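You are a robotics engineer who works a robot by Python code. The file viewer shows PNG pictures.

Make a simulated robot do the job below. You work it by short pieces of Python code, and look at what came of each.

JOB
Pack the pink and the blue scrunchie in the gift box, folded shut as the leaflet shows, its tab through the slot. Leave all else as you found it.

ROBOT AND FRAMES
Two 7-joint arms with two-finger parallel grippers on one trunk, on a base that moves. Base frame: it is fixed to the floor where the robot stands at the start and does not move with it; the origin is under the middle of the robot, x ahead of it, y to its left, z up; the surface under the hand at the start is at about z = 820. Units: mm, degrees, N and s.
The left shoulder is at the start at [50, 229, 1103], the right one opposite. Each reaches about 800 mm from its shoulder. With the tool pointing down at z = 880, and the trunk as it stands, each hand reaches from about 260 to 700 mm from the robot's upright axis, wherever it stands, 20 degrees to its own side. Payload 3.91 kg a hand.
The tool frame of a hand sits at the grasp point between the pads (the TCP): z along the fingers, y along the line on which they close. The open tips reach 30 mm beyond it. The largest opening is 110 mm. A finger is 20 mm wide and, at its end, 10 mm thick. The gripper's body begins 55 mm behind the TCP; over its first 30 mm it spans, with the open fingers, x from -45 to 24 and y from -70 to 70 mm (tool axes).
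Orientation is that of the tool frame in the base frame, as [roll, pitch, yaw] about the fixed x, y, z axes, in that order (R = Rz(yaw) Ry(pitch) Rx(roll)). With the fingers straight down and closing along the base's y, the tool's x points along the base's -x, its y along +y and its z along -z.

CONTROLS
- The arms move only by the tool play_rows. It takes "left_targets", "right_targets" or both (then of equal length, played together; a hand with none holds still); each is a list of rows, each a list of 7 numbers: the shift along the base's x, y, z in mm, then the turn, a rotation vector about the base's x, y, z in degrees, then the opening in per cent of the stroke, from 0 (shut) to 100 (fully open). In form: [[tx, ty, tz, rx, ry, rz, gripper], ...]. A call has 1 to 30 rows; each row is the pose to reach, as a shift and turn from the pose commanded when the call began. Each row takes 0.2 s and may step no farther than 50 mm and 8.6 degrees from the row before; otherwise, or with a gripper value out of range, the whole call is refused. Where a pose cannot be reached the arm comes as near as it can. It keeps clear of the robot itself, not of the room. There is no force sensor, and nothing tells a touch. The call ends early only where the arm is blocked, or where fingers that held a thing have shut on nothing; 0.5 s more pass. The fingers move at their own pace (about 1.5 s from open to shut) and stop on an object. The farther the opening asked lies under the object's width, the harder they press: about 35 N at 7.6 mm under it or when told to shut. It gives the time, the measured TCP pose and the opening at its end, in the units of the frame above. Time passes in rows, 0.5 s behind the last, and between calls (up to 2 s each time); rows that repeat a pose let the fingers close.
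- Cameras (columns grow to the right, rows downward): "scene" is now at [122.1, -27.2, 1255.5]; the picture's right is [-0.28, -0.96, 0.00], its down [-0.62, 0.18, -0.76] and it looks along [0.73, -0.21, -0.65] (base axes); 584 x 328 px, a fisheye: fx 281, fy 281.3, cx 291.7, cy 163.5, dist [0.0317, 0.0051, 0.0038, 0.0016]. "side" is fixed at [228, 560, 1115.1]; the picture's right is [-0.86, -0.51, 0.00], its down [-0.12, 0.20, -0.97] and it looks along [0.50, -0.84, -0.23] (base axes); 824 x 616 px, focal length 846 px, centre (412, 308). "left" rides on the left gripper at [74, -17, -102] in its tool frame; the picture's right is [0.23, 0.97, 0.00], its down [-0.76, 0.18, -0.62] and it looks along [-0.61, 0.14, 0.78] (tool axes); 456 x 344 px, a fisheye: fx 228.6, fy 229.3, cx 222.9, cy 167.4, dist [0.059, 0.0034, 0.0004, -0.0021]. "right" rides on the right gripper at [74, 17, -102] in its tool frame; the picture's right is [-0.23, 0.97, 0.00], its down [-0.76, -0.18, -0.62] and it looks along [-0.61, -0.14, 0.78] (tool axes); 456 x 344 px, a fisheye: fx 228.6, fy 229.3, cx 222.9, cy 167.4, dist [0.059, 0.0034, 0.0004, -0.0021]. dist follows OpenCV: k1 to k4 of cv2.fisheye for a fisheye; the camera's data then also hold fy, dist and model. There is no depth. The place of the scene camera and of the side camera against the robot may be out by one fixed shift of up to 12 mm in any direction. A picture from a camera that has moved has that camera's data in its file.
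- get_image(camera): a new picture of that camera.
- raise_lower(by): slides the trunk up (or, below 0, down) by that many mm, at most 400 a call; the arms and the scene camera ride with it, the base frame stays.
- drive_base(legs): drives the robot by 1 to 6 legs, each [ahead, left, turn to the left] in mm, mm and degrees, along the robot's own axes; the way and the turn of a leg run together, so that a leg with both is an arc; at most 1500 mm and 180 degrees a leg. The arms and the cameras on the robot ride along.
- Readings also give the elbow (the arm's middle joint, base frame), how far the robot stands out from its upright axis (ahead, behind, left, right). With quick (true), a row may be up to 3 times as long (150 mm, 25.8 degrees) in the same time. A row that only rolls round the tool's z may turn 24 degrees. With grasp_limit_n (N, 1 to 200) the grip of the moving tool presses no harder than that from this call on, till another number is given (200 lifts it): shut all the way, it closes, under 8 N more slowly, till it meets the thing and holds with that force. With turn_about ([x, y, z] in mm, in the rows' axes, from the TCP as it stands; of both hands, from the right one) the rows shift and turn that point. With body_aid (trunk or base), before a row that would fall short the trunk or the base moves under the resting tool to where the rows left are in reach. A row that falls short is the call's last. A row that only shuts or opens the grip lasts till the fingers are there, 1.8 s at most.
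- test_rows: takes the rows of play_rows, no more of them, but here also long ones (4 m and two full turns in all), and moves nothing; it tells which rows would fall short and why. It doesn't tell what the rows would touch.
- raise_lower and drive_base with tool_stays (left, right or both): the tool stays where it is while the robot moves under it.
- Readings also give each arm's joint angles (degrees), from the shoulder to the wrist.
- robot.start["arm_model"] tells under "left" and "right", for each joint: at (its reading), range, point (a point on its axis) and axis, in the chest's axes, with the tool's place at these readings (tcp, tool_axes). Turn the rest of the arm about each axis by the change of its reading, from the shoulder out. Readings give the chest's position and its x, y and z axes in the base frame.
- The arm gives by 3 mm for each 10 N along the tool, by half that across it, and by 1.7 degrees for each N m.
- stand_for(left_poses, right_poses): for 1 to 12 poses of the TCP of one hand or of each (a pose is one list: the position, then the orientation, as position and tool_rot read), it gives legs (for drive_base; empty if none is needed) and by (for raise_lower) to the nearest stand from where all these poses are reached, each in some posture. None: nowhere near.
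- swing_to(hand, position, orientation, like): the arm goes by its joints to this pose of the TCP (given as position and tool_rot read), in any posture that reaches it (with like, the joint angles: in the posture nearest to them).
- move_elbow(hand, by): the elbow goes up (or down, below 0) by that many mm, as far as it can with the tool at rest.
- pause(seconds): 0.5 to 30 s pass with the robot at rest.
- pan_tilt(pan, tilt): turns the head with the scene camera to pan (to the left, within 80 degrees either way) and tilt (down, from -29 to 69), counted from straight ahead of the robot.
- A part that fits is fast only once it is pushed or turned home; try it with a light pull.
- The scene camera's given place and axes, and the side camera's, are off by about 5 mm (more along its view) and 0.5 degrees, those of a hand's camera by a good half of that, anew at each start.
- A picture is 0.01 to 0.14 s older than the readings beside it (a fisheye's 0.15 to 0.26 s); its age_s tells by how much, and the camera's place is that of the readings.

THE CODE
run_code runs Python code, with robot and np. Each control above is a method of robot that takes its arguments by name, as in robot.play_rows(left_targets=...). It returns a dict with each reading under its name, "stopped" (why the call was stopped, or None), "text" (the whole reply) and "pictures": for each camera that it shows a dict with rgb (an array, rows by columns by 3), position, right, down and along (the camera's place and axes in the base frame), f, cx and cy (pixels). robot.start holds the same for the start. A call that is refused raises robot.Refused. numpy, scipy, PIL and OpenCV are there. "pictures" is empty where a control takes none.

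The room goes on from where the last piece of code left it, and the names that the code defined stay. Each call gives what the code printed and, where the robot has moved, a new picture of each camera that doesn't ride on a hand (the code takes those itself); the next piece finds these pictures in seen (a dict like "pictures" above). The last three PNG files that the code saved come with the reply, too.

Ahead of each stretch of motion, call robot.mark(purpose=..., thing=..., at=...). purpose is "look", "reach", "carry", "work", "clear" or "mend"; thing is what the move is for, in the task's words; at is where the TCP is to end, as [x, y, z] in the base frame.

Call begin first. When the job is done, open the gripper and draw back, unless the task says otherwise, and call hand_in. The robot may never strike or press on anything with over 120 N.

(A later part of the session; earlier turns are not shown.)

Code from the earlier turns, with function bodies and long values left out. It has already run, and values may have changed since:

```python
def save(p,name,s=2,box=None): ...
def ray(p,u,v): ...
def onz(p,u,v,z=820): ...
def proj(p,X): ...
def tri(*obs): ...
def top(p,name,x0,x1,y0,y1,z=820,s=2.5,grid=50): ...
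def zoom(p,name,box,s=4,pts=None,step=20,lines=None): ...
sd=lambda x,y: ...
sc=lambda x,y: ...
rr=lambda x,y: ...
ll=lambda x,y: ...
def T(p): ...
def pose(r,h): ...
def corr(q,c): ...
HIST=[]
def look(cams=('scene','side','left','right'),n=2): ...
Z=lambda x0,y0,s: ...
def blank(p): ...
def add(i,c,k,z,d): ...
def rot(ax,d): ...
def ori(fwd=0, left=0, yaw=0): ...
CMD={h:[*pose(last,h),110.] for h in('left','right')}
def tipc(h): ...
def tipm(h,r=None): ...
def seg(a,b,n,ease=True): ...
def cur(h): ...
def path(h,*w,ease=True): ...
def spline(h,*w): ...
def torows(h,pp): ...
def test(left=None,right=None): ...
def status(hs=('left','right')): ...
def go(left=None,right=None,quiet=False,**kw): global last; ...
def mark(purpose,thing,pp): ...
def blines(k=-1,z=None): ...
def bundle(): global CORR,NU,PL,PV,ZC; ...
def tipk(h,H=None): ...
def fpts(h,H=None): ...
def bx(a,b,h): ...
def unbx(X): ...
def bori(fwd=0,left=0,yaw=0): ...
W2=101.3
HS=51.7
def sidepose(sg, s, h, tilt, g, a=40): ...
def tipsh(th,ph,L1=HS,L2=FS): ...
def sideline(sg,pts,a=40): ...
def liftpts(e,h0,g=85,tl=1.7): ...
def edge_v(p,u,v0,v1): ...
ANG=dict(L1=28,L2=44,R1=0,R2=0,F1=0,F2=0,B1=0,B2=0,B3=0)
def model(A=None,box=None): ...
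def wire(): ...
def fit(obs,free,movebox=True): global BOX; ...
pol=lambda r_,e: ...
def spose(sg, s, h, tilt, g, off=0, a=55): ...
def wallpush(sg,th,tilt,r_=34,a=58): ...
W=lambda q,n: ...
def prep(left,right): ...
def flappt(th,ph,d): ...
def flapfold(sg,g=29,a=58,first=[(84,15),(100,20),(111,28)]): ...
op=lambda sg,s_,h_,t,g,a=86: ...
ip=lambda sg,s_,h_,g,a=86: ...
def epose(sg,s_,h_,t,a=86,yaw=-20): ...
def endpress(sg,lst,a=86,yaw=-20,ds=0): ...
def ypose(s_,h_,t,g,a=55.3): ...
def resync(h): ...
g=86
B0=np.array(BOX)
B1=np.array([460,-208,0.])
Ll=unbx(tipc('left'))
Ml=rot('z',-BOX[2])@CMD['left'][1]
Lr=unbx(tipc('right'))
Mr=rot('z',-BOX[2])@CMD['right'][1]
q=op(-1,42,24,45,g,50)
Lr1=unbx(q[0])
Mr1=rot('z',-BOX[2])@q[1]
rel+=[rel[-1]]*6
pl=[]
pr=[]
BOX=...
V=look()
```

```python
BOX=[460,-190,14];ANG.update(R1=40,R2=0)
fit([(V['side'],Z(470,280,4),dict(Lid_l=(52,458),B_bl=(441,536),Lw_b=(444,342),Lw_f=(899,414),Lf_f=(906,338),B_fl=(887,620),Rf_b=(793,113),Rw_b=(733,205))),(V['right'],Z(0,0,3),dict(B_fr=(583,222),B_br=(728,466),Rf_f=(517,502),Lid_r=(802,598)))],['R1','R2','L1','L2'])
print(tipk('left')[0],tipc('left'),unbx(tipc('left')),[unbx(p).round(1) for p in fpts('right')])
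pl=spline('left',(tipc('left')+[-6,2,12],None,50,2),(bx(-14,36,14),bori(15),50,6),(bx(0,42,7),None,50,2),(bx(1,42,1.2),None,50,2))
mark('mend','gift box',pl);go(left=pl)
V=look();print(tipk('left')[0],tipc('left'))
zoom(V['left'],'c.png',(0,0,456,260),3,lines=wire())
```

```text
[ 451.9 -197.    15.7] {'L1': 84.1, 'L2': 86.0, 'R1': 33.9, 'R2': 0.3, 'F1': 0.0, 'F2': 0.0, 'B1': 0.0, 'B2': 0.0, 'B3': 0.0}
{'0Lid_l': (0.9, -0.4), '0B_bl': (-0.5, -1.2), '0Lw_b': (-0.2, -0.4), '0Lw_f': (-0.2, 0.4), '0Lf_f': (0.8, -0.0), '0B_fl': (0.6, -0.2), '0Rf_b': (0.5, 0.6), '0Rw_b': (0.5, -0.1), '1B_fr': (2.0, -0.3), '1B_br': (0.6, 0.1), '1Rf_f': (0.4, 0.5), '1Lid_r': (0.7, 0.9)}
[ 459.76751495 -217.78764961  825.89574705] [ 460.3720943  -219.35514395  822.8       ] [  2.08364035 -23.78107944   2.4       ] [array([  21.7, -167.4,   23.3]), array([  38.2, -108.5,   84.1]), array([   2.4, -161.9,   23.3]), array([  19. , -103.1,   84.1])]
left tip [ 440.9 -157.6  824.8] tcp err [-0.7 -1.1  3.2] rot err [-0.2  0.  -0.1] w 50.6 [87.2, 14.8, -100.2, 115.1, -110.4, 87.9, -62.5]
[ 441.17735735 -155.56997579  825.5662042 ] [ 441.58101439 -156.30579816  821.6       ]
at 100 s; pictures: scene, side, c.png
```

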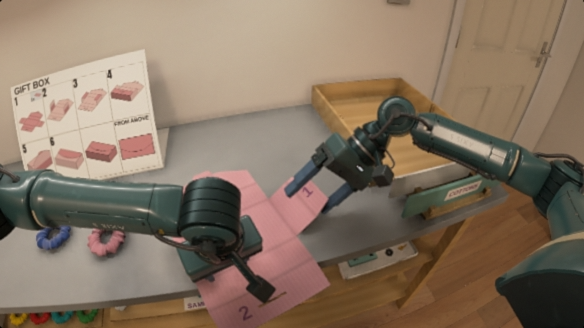

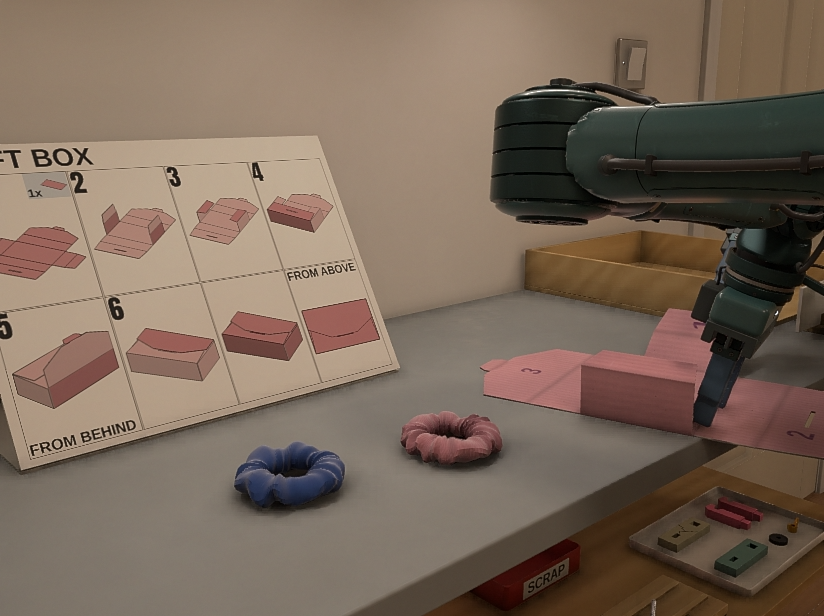

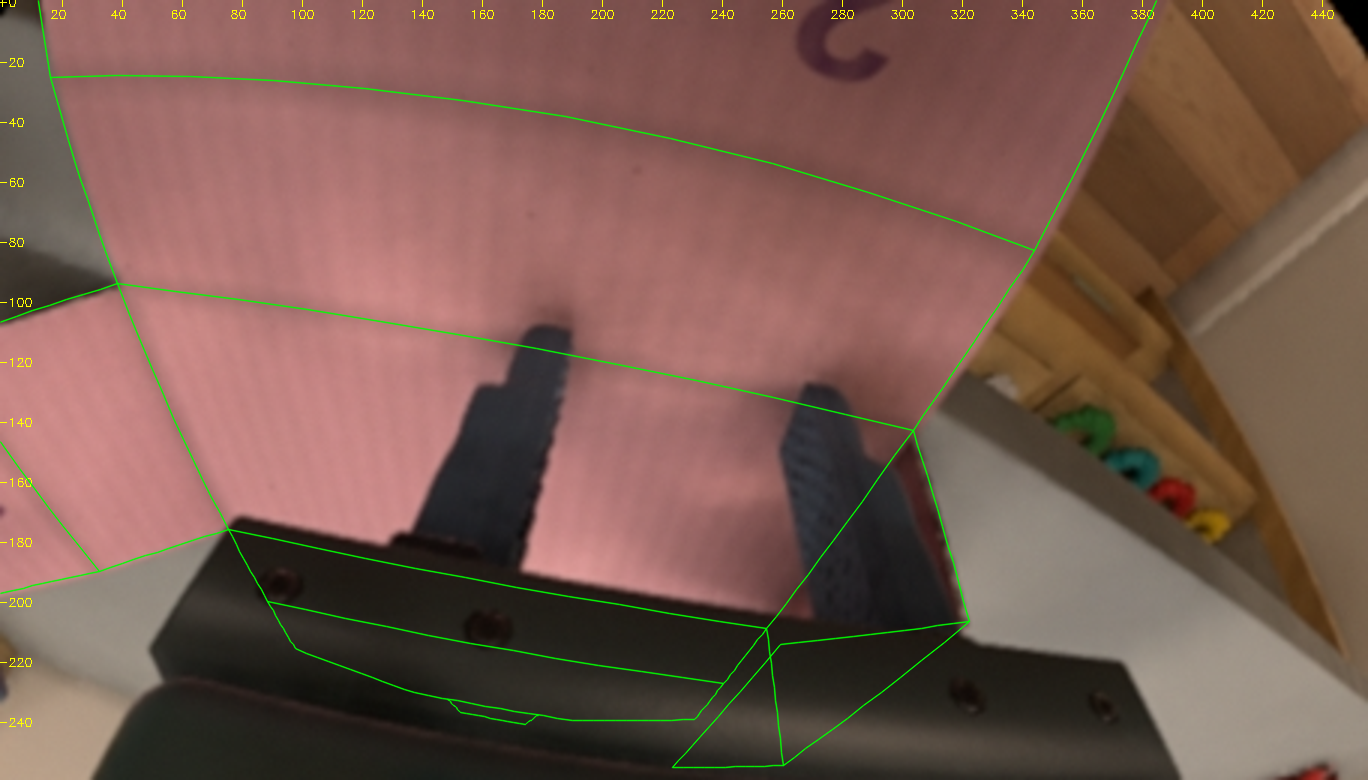

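```python
B0=np.array(BOX);B1=np.array([460,-207,-2.])
pl=[]
for t in [.04,.13,.26,.42,.58,.74,.87,.96,1]:
    BOX=list(B0+(B1-B0)*t);pl.append((bx(1,42,1.8),bori(15),50))
pr=path('right',W(op(-1,64,22,45,g,50),5))
mark('mend','gift box',pl);go(left=pl,right=pr)
V=look()
zoom(V['side'],'a.png',(470,280,824,470),4)
zoom(V['right'],'c.png',(0,0,456,260),3)
```

```text
left tip [ 461.1 -165.6  823.4] tcp err [-1.4 -0.7  1.2] rot err [ 0.2 -0.1  0.6] w 50.6 [88.5, 16.2, -101.1, 112.9, -111.1, 81.9, -82.2]
right tip [ 502.3 -342.1  874.1] tcp err [-3.   1.5  1.3] rot err [-0.1 -0.3 -0. ] w 86.3 [57.5, 65.2, -63.5, 106.7, -66.6, 62.7, -148.5]
at 102 s; pictures: scene, side, a.png, c.png
```

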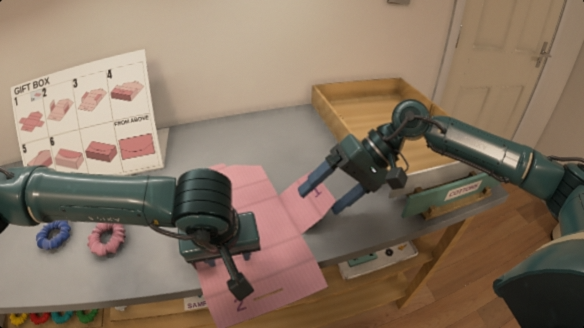

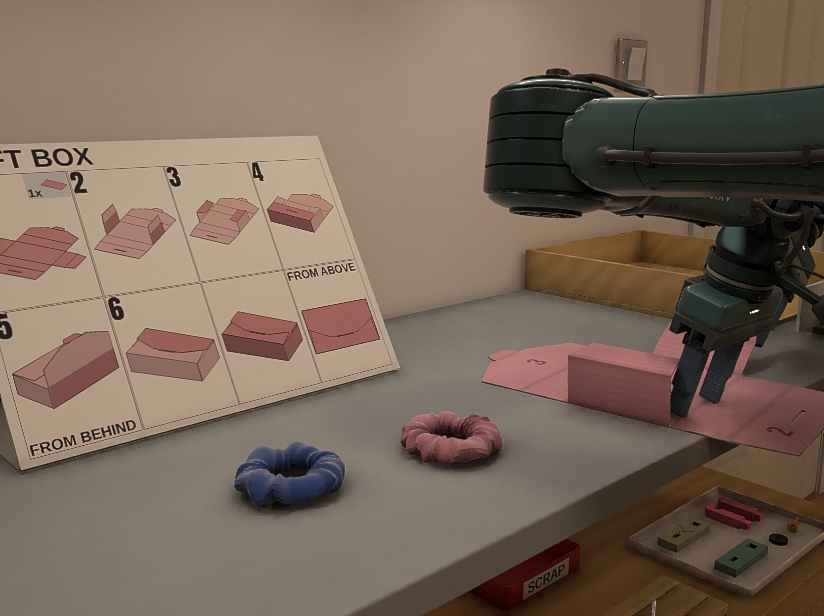

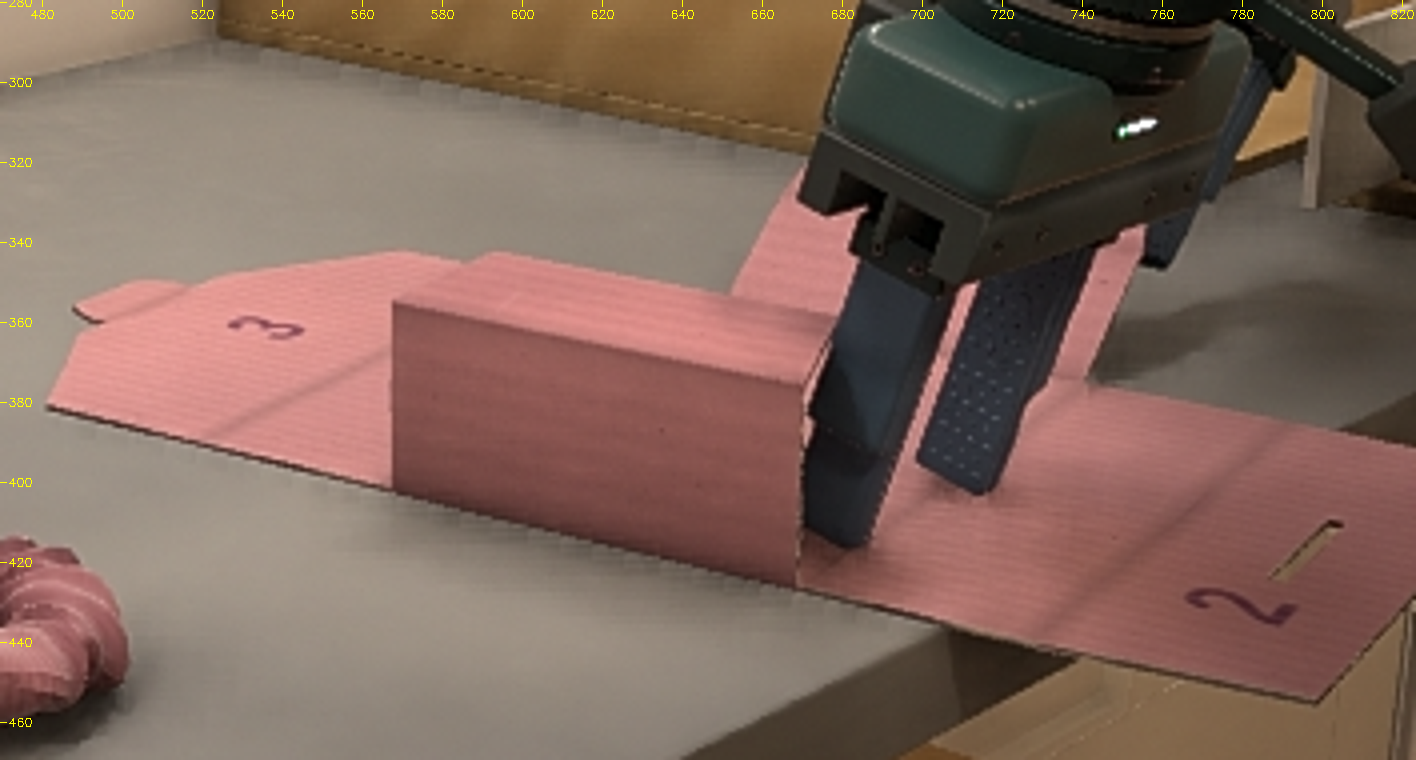

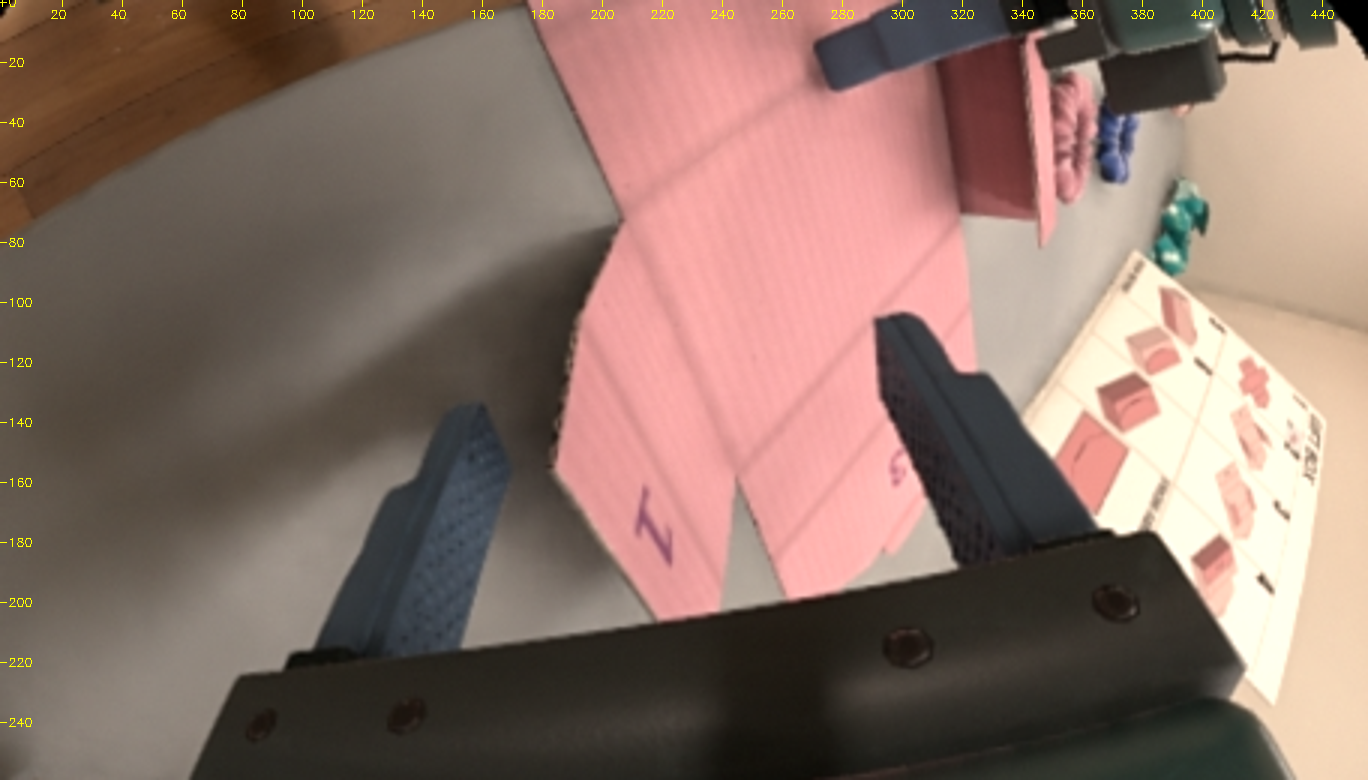

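```python
BOX=[462,-200,8]
fit([(V['side'],Z(470,280,4),dict(Lid_l=(46,406),B_bl=(392,490),Lw_b=(393,300),Lw_f=(804,387),B_fl=(797,587),F_l=(1317,701),B_fr=(1088,383))),(V['right'],Z(0,0,3),dict(B_fr=(622,220),B_br=(738,478),Rf_f=(555,466)))],['R1','R2','L1'])
print(tipk('left')[0],tipc('left'),unbx(tipc('left')),[unbx(p).round(1) for p in fpts('right')])
pr=path('right',W(op(-1,40,14,50,g,45),4))+[op(-1,*pol(41,e),t,g,a) for e,t,a in[(30,50,45),(44,50,45),(60,49,46),(77,47,48),(94,45,51),(110,44,55),(122,43,59)]]
pl=path('left',(tipc('left')+[0,0,-1.8],None,None,3))
mark('work','gift box right wall',pr);go(left=pl,right=pr)
V=look();ANG.update(R1=123)
zoom(V['right'],'c.png',(0,0,456,260),3,lines=wire())
```

```text
[ 465.  -203.1    8.6] {'L1': 84.9, 'L2': 86.0, 'R1': 28.9, 'R2': 13.6, 'F1': 0.0, 'F2': 0.0, 'B1': 0.0, 'B2': 0.0, 'B3': 0.0}
{'0Lid_l': (0.2, -0.1), '0B_bl': (-0.6, -0.6), '0Lw_b': (-0.4, 0.4), '0Lw_f': (0.4, -0.4), '0B_fl': (0.9, -0.2), '0F_l': (-0.2, -0.4), '0B_fr': (-1.2, -0.1), '1B_fr': (-0.0, -0.4), '1B_br': (-0.9, -0.7), '1Rf_f': (0.0, -0.0)}
[ 462.0867398  -163.90825802  825.44159682] [ 462.46516969 -165.06048476  822.2       ] [ 3.1487249  37.95493331  1.8       ] [array([  21.8, -175.2,   22.7]), array([  33. , -115.2,   83.7]), array([   2.2, -171.5,   22.7]), array([  13.4, -111.4,   83.6])]
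left tip [ 461.3 -165.8  823.2] tcp err [-1.3 -0.7  2.8] rot err [-0.  -0.2  0.3] w 50.6 [88.3, 16.2, -101.3, 112.9, -111.4, 81.7, -82.2]
right tip [ 528.8 -241.3  886.7] tcp err [-1.7  0.5  2.2] rot err [0.1 0.1 0.1] w 86.3 [66.7, 44.8, -68.6, 96.8, -71.5, 69.1, -144.8]
at 104 s; pictures: scene, side, c.png
```

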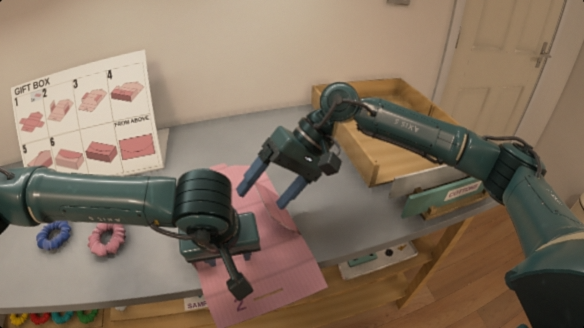

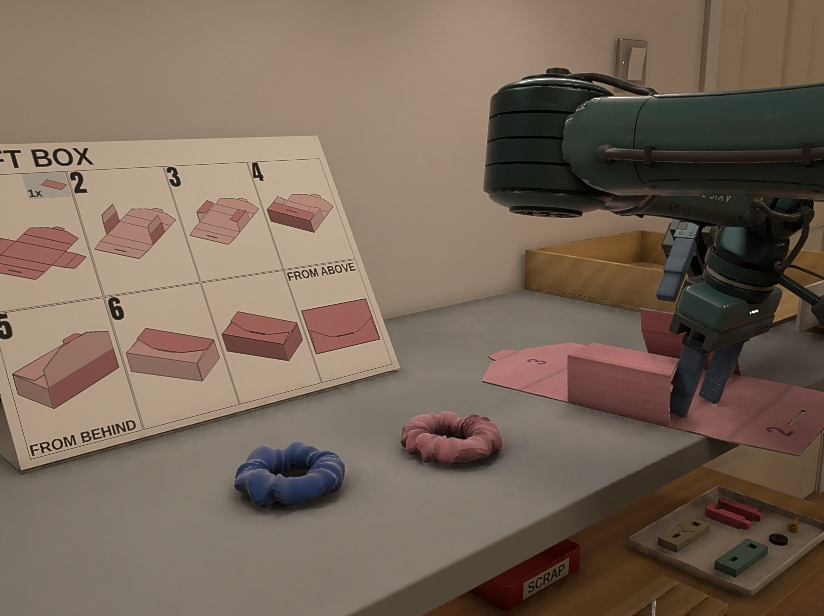

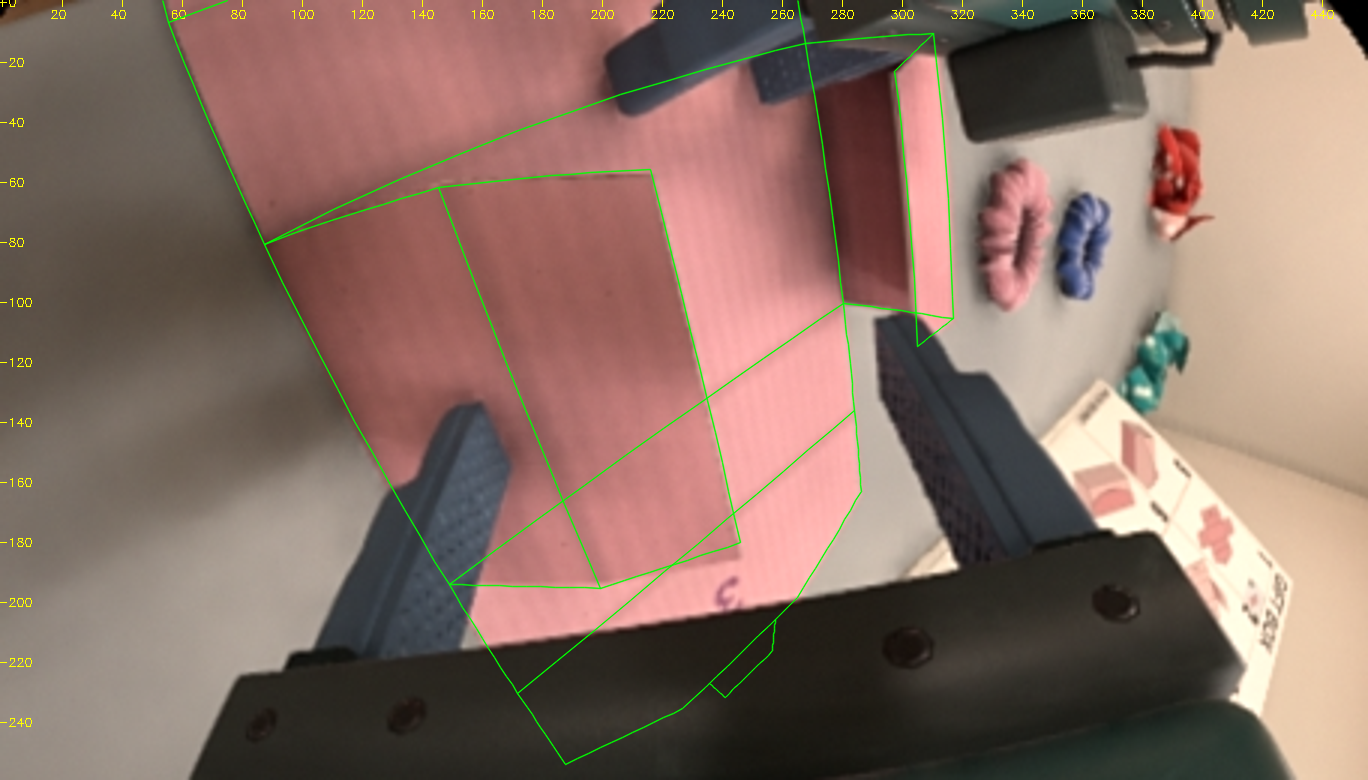

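```python
pr=[op(-1,*pol(r_,e),t,g,a) for r_,e,t,a in[(41,135,40,63),(40,148,36,66),(39.5,159,33,69),(39,167,30,70),(38.5,171.5,28,70)]]
mark('work','gift box right wall',pr);go(right=pr)
V=look(('left','right'));zoom(V['left'],'c.png',(0,40,260,240),3);print([unbx(p).round(1) for p in fpts('right')])
pr=[op(-1,*p) for p in[(-37,13,28,g,70),(-31,25,27,82,70),(-21,37,24,74,70),(-9,47,19,62,71),(3,55,13,50,74),(12,62,7,38,80),(14,66,2,30,85),(13,67,0,26,86)]]
mark('work','gift box right flap',pr);go(right=pr)
V=look();ANG.update(R1=88,R2=2)
zoom(V['right'],'a.png',(0,0,456,260),3,lines=wire())
zoom(V['scene'],'b.png',(230,130,370,280),6,lines=wire())
```

```text
right tip [ 536.5 -216.2  851.2] tcp err [-1.6  1.6  5. ] rot err [-0.3 -0.  -0.1] w 85.5 [72.6, 35.5, -77.0, 94.7, -85.3, 73.1, -133.2]
[array([ 78.4, -62.9,  10.2]), array([78.5, 12.9, 49.8]), array([ 58.4, -62.8,  10.2]), array([58.5, 13. , 49.8])]
right tip [ 564.8 -289.8  886.8] tcp err [-0.4  0.5 -0.6] rot err [ 0.2  0.  -0.1] w 25.8 [86.9, 31.3, -85.1, 90.9, -92.5, 93.1, -128.7]
at 108 s; pictures: scene, side, c.png, a.png, b.png
```

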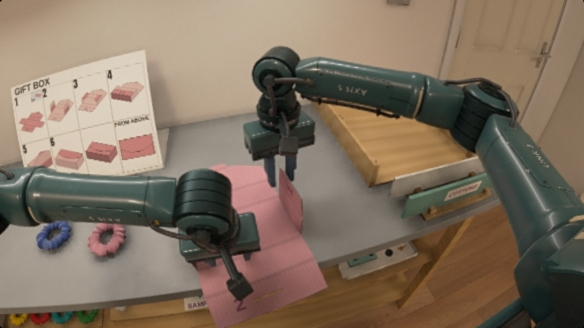

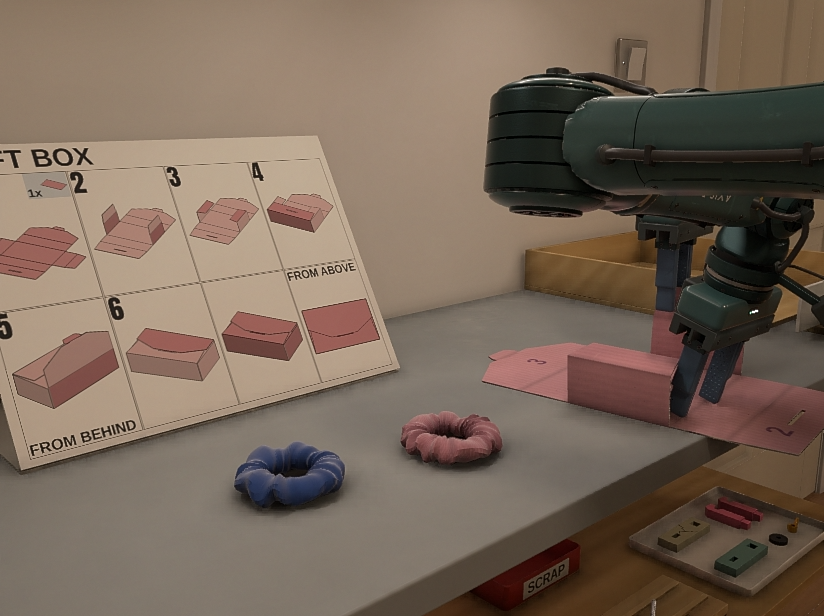

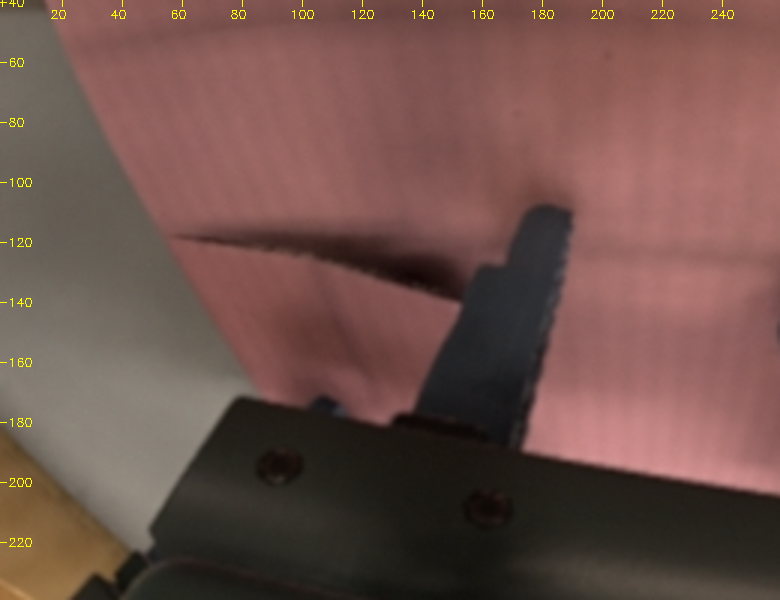

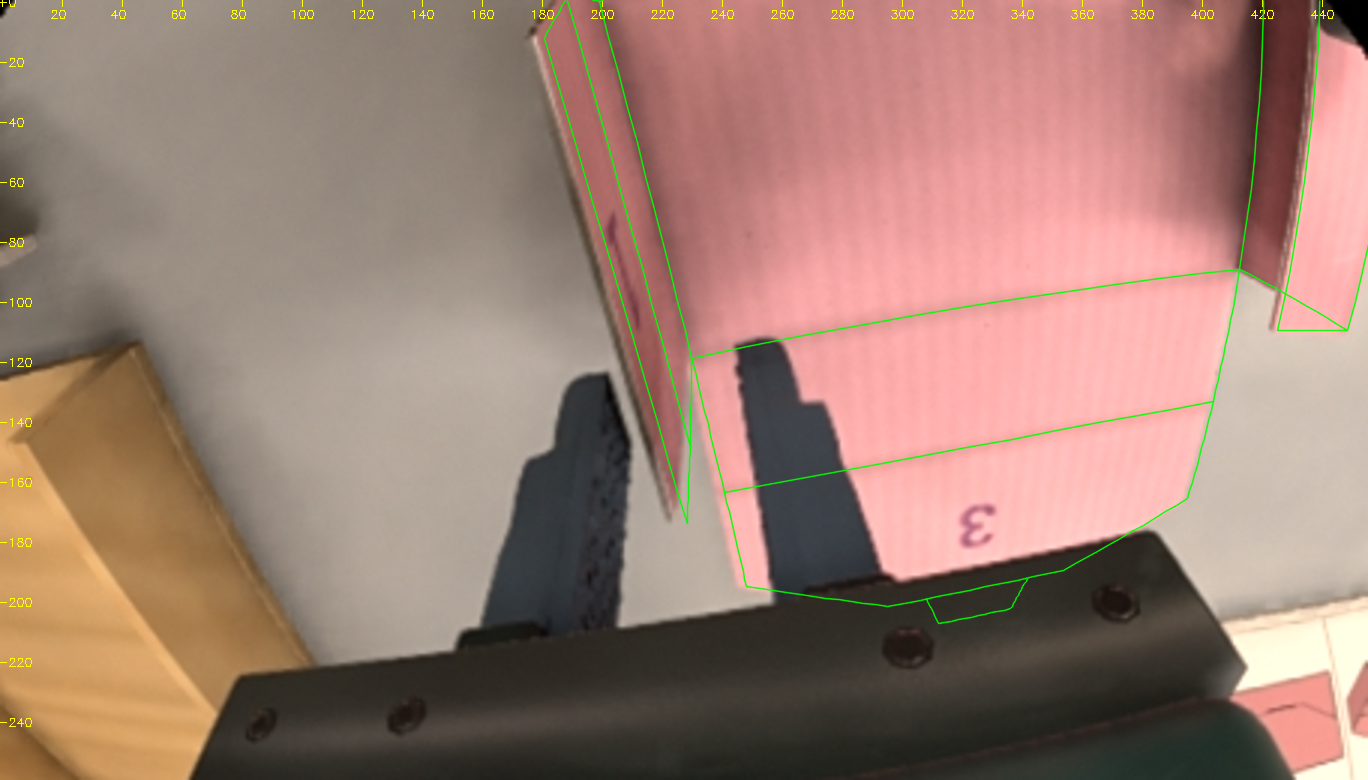

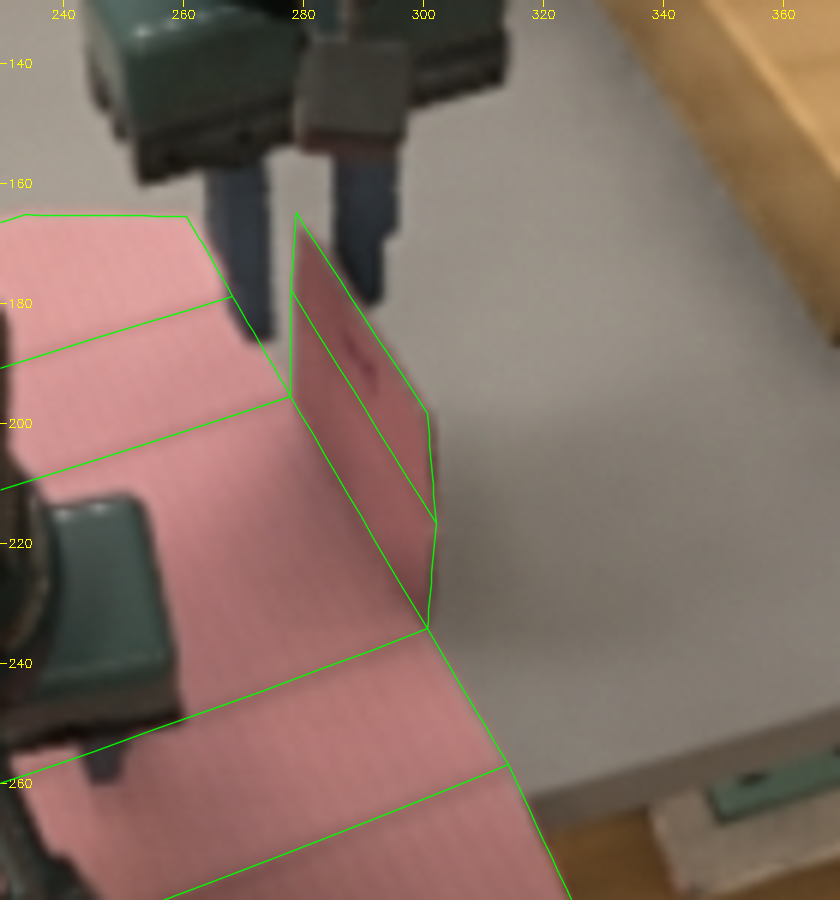

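```python
CMD['right'][0]=CMD['right'][0]+np.array([-1.0,0.5,0.9])
def fork(th,ph,t,g_,d=17):
    s_,h_=tipsh(th,ph,HS,d);return (bx(86,-(W2+s_+0.8),h_+.7),bori(0,-t),g_)
pr=[fork(87,1,0,18),fork(87,1,0,10),fork(87,1,0,4),fork(86,3,4,4),fork(82,13,11,4),fork(76,26,18,4),fork(70,38,24,4),fork(66,45,27,4),fork(72,34,19,4),fork(80,22,12,4,22),fork(82,20,10,4,36),fork(82,20,7,4,47)]
s_,h_=tipsh(82,20);pr+=[epose(-1,s_+.8,h_+7,4,86,-7),epose(-1,s_+.8,h_+6,3,86,-14),epose(-1,s_+.8,h_+5,3,86,-20)]
test(right=pr)
mark('work','gift box right flap',pr);go(right=pr)
V=look();ANG.update(R1=82,R2=20)
zoom(V['right'],'a.png',(0,0,456,260),3,lines=wire())
zoom(V['scene'],'b.png',(230,130,370,280),6)
zoom(V['left'],'c.png',(0,40,260,240),3,lines=wire())
```

```text
every row is in reach
right tip [ 566.5 -288.5  916.3] tcp err [1.3 1.6 0.6] rot err [-0.  -0.1  0.3] w 0.0 [95.3, 29.4, -91.8, 90.0, -87.4, 93.1, -148.0]
at 112 s; pictures: scene, side, a.png, b.png, c.png
```

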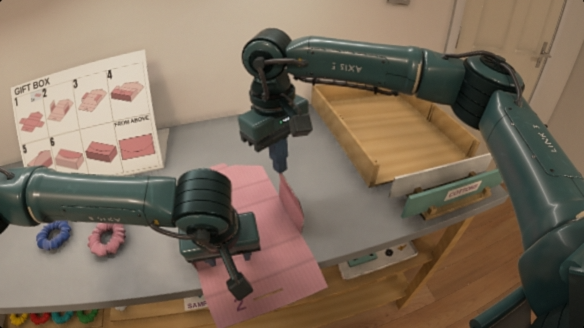

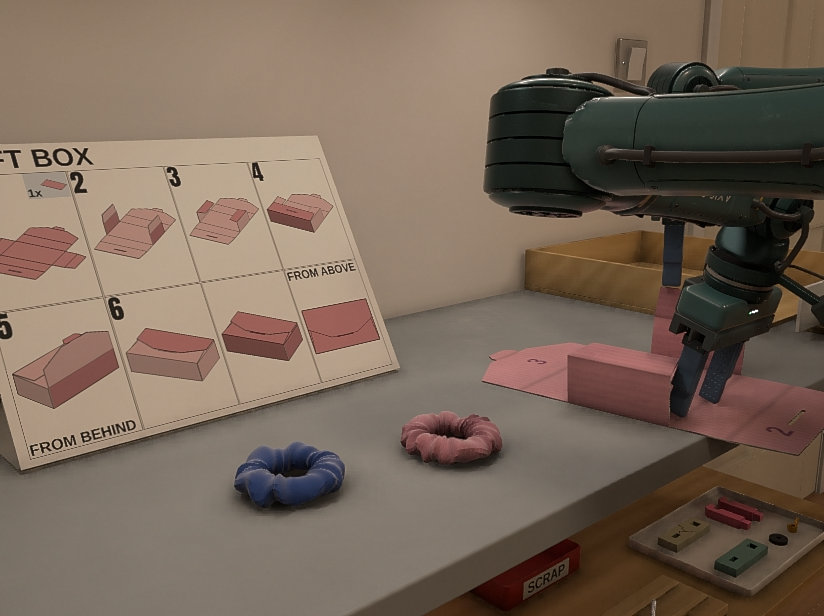

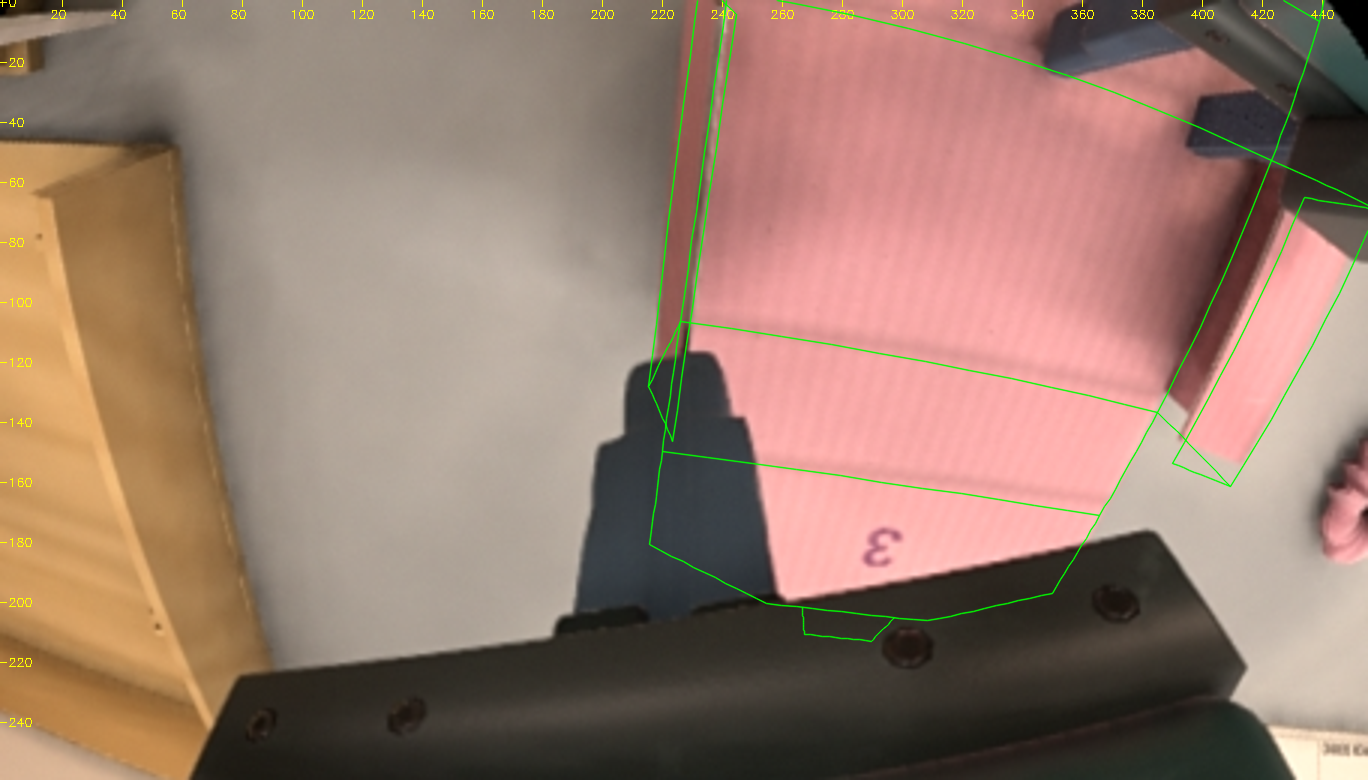

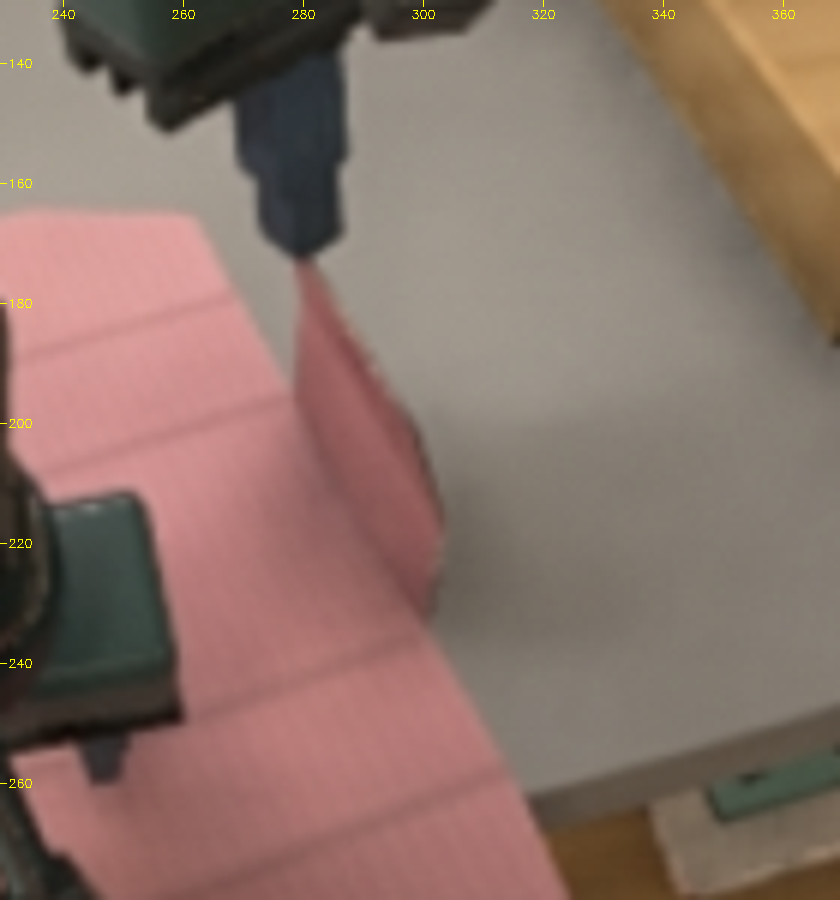

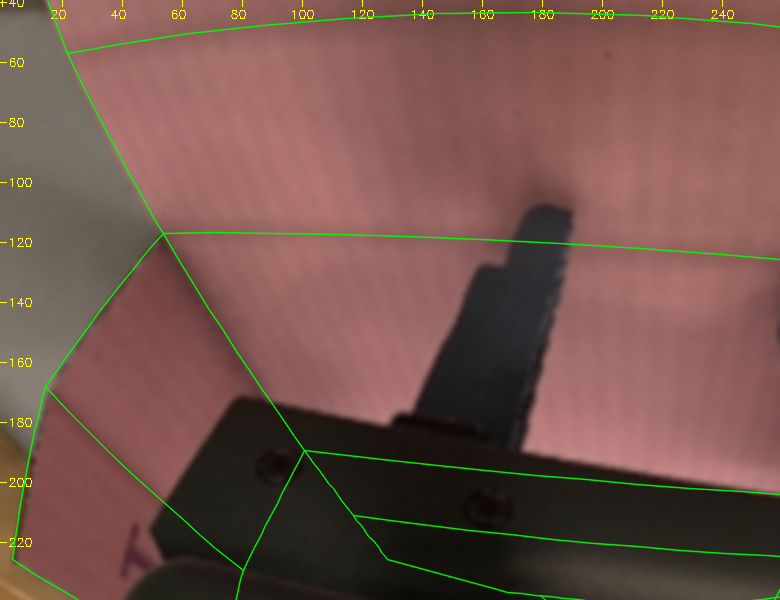

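```python
pr=endpress(-1,[(82,19,3),(81,32,7),(79,46,11),(77,60,16),(74,74,19),(70,90,22),(66,105,24),(61,120,26),(56,135,27),(51,148,28),(46,158,28),(41,165,28),(37,170,28)],ds=0.6)
pr2=endpress(-1,[(45,160,27),(57,142,23),(66,120,17),(73,100,10)],ds=0.6)+[epose(-1,-20,72,3,80,-14),epose(-1,-2,76,-3,70,-8)]
test(right=pr+pr2)
mark('work','gift box right flap',pr)
if go(right=pr):
    mark('clear','gift box right flap',pr2);go(right=pr2)
V=look();ANG.update(R1=75,R2=87)
zoom(V['right'],'a.png',(0,0,456,260),3,lines=wire())
zoom(V['left'],'c.png',(0,40,260,240),3,lines=wire())
```

```text
every row is in reach
right tip [ 566.5 -296.1  835. ] tcp err [0.3 0.6 0.9] rot err [-0.2 -0.1  0.1] w 0.0 [91.8, 14.8, -106.5, 83.7, -100.4, 98.9, -139.3]
right tip [ 549.9 -290.   897.2] tcp err [0.8 0.7 0.8] rot err [ 0.3 -0.1  0.2] w 0.0 [91.7, 34.7, -90.2, 95.3, -86.6, 88.0, -135.9]
at 117 s; pictures: scene, side, a.png, c.png
```

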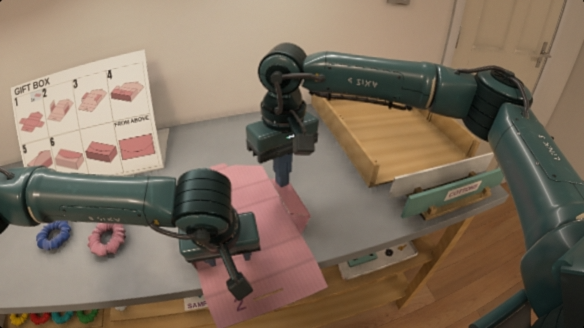

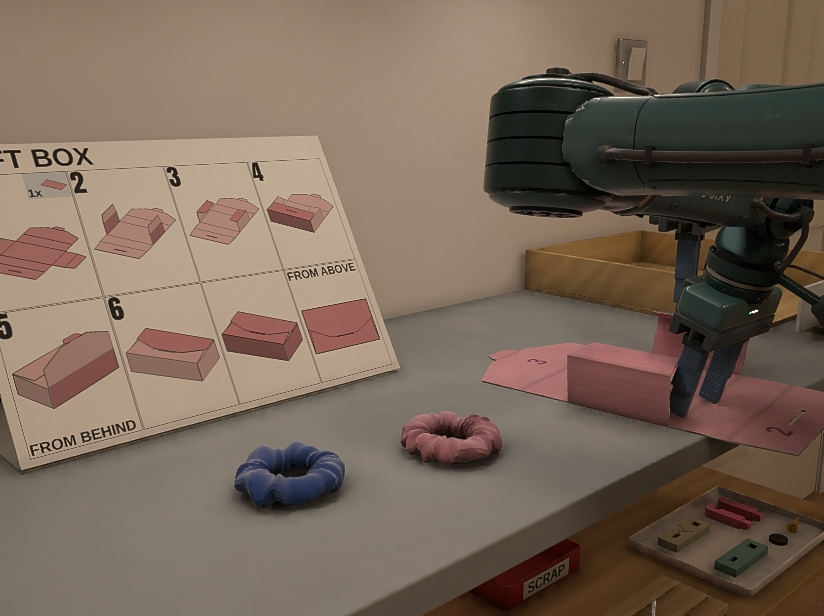

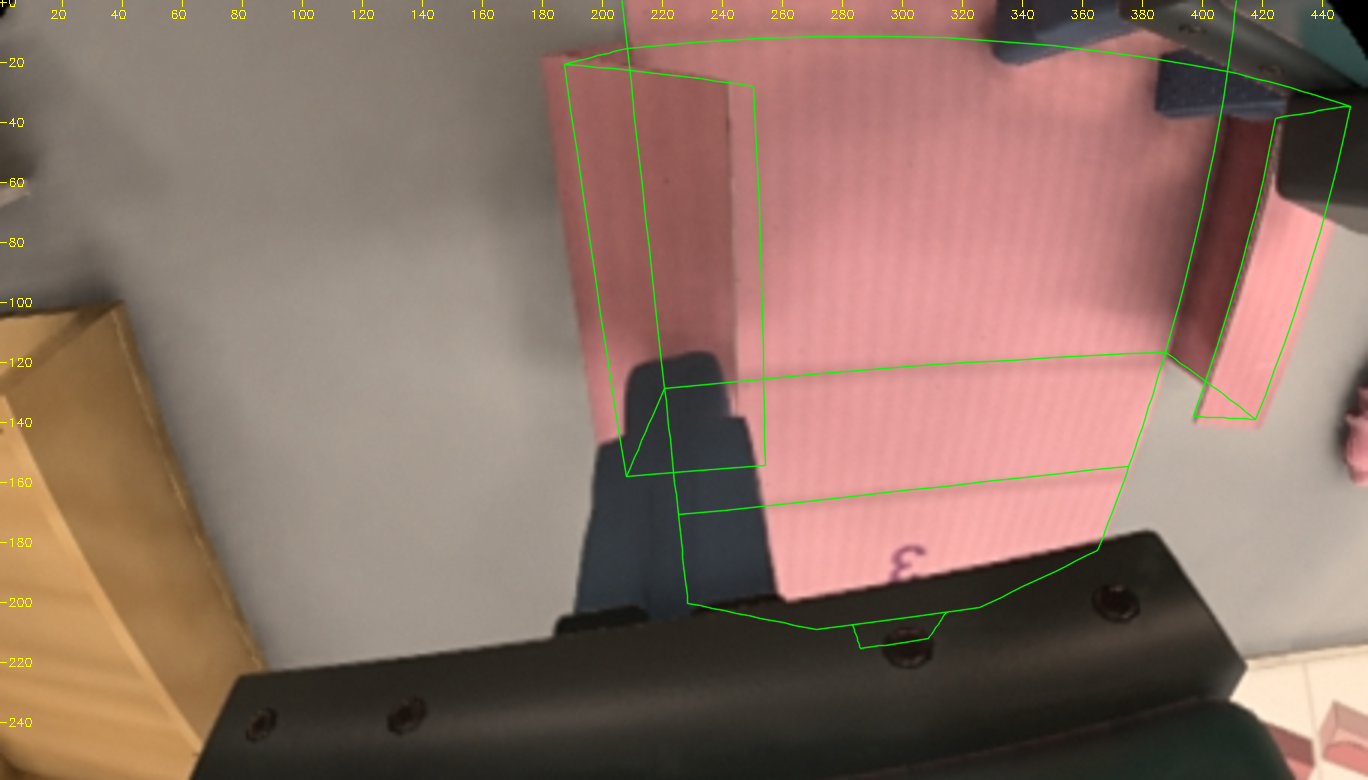

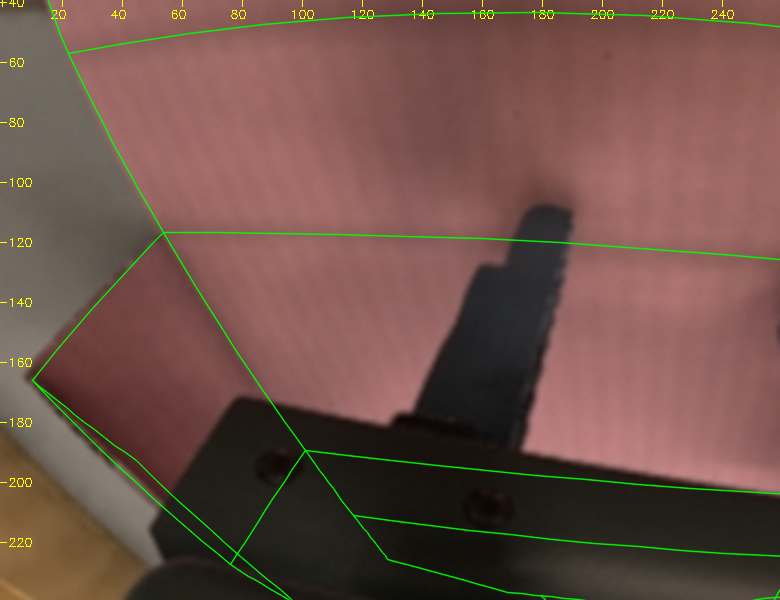

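```python
pr=spline('right',W(spose(-1,24,68,12,0,0,66),2),W(spose(-1,36,48,20,0,0,62),2),W(spose(-1,22,36,24,0,0,60),2),W(spose(-1,-4,33,26,0,0,60),2),W(spose(-1,-19,25,27,0,0,60),3),W(spose(-1,2,36,24,0,0,60),3),W(spose(-1,34,46,18,0,0,66),2),(bx(150,-205,85),bori(0,12),0,6))
mark('work','gift box right wall',pr);go(right=pr)
V=look();ANG.update(R1=87,R2=87)
zoom(V['left'],'c.png',(0,40,456,240),3,lines=wire())
p=corr(HIST[1]['left'],'left');_=top(p,'a.png',480,680,20,320,z=835,s=4,grid=20)
_=top(V['scene'],'b.png',480,680,20,320,z=835,s=4,grid=20)
```

```text
right tip [ 644.7 -381.8  904.8] tcp err [ 0.8  1.6 -0.6] rot err [ 0.  -0.   0.2] w 0.0 [90.3, 36.4, -87.6, 66.8, -79.6, 88.0, -157.8]
at 121 s; pictures: scene, side, c.png, a.png, b.png
```

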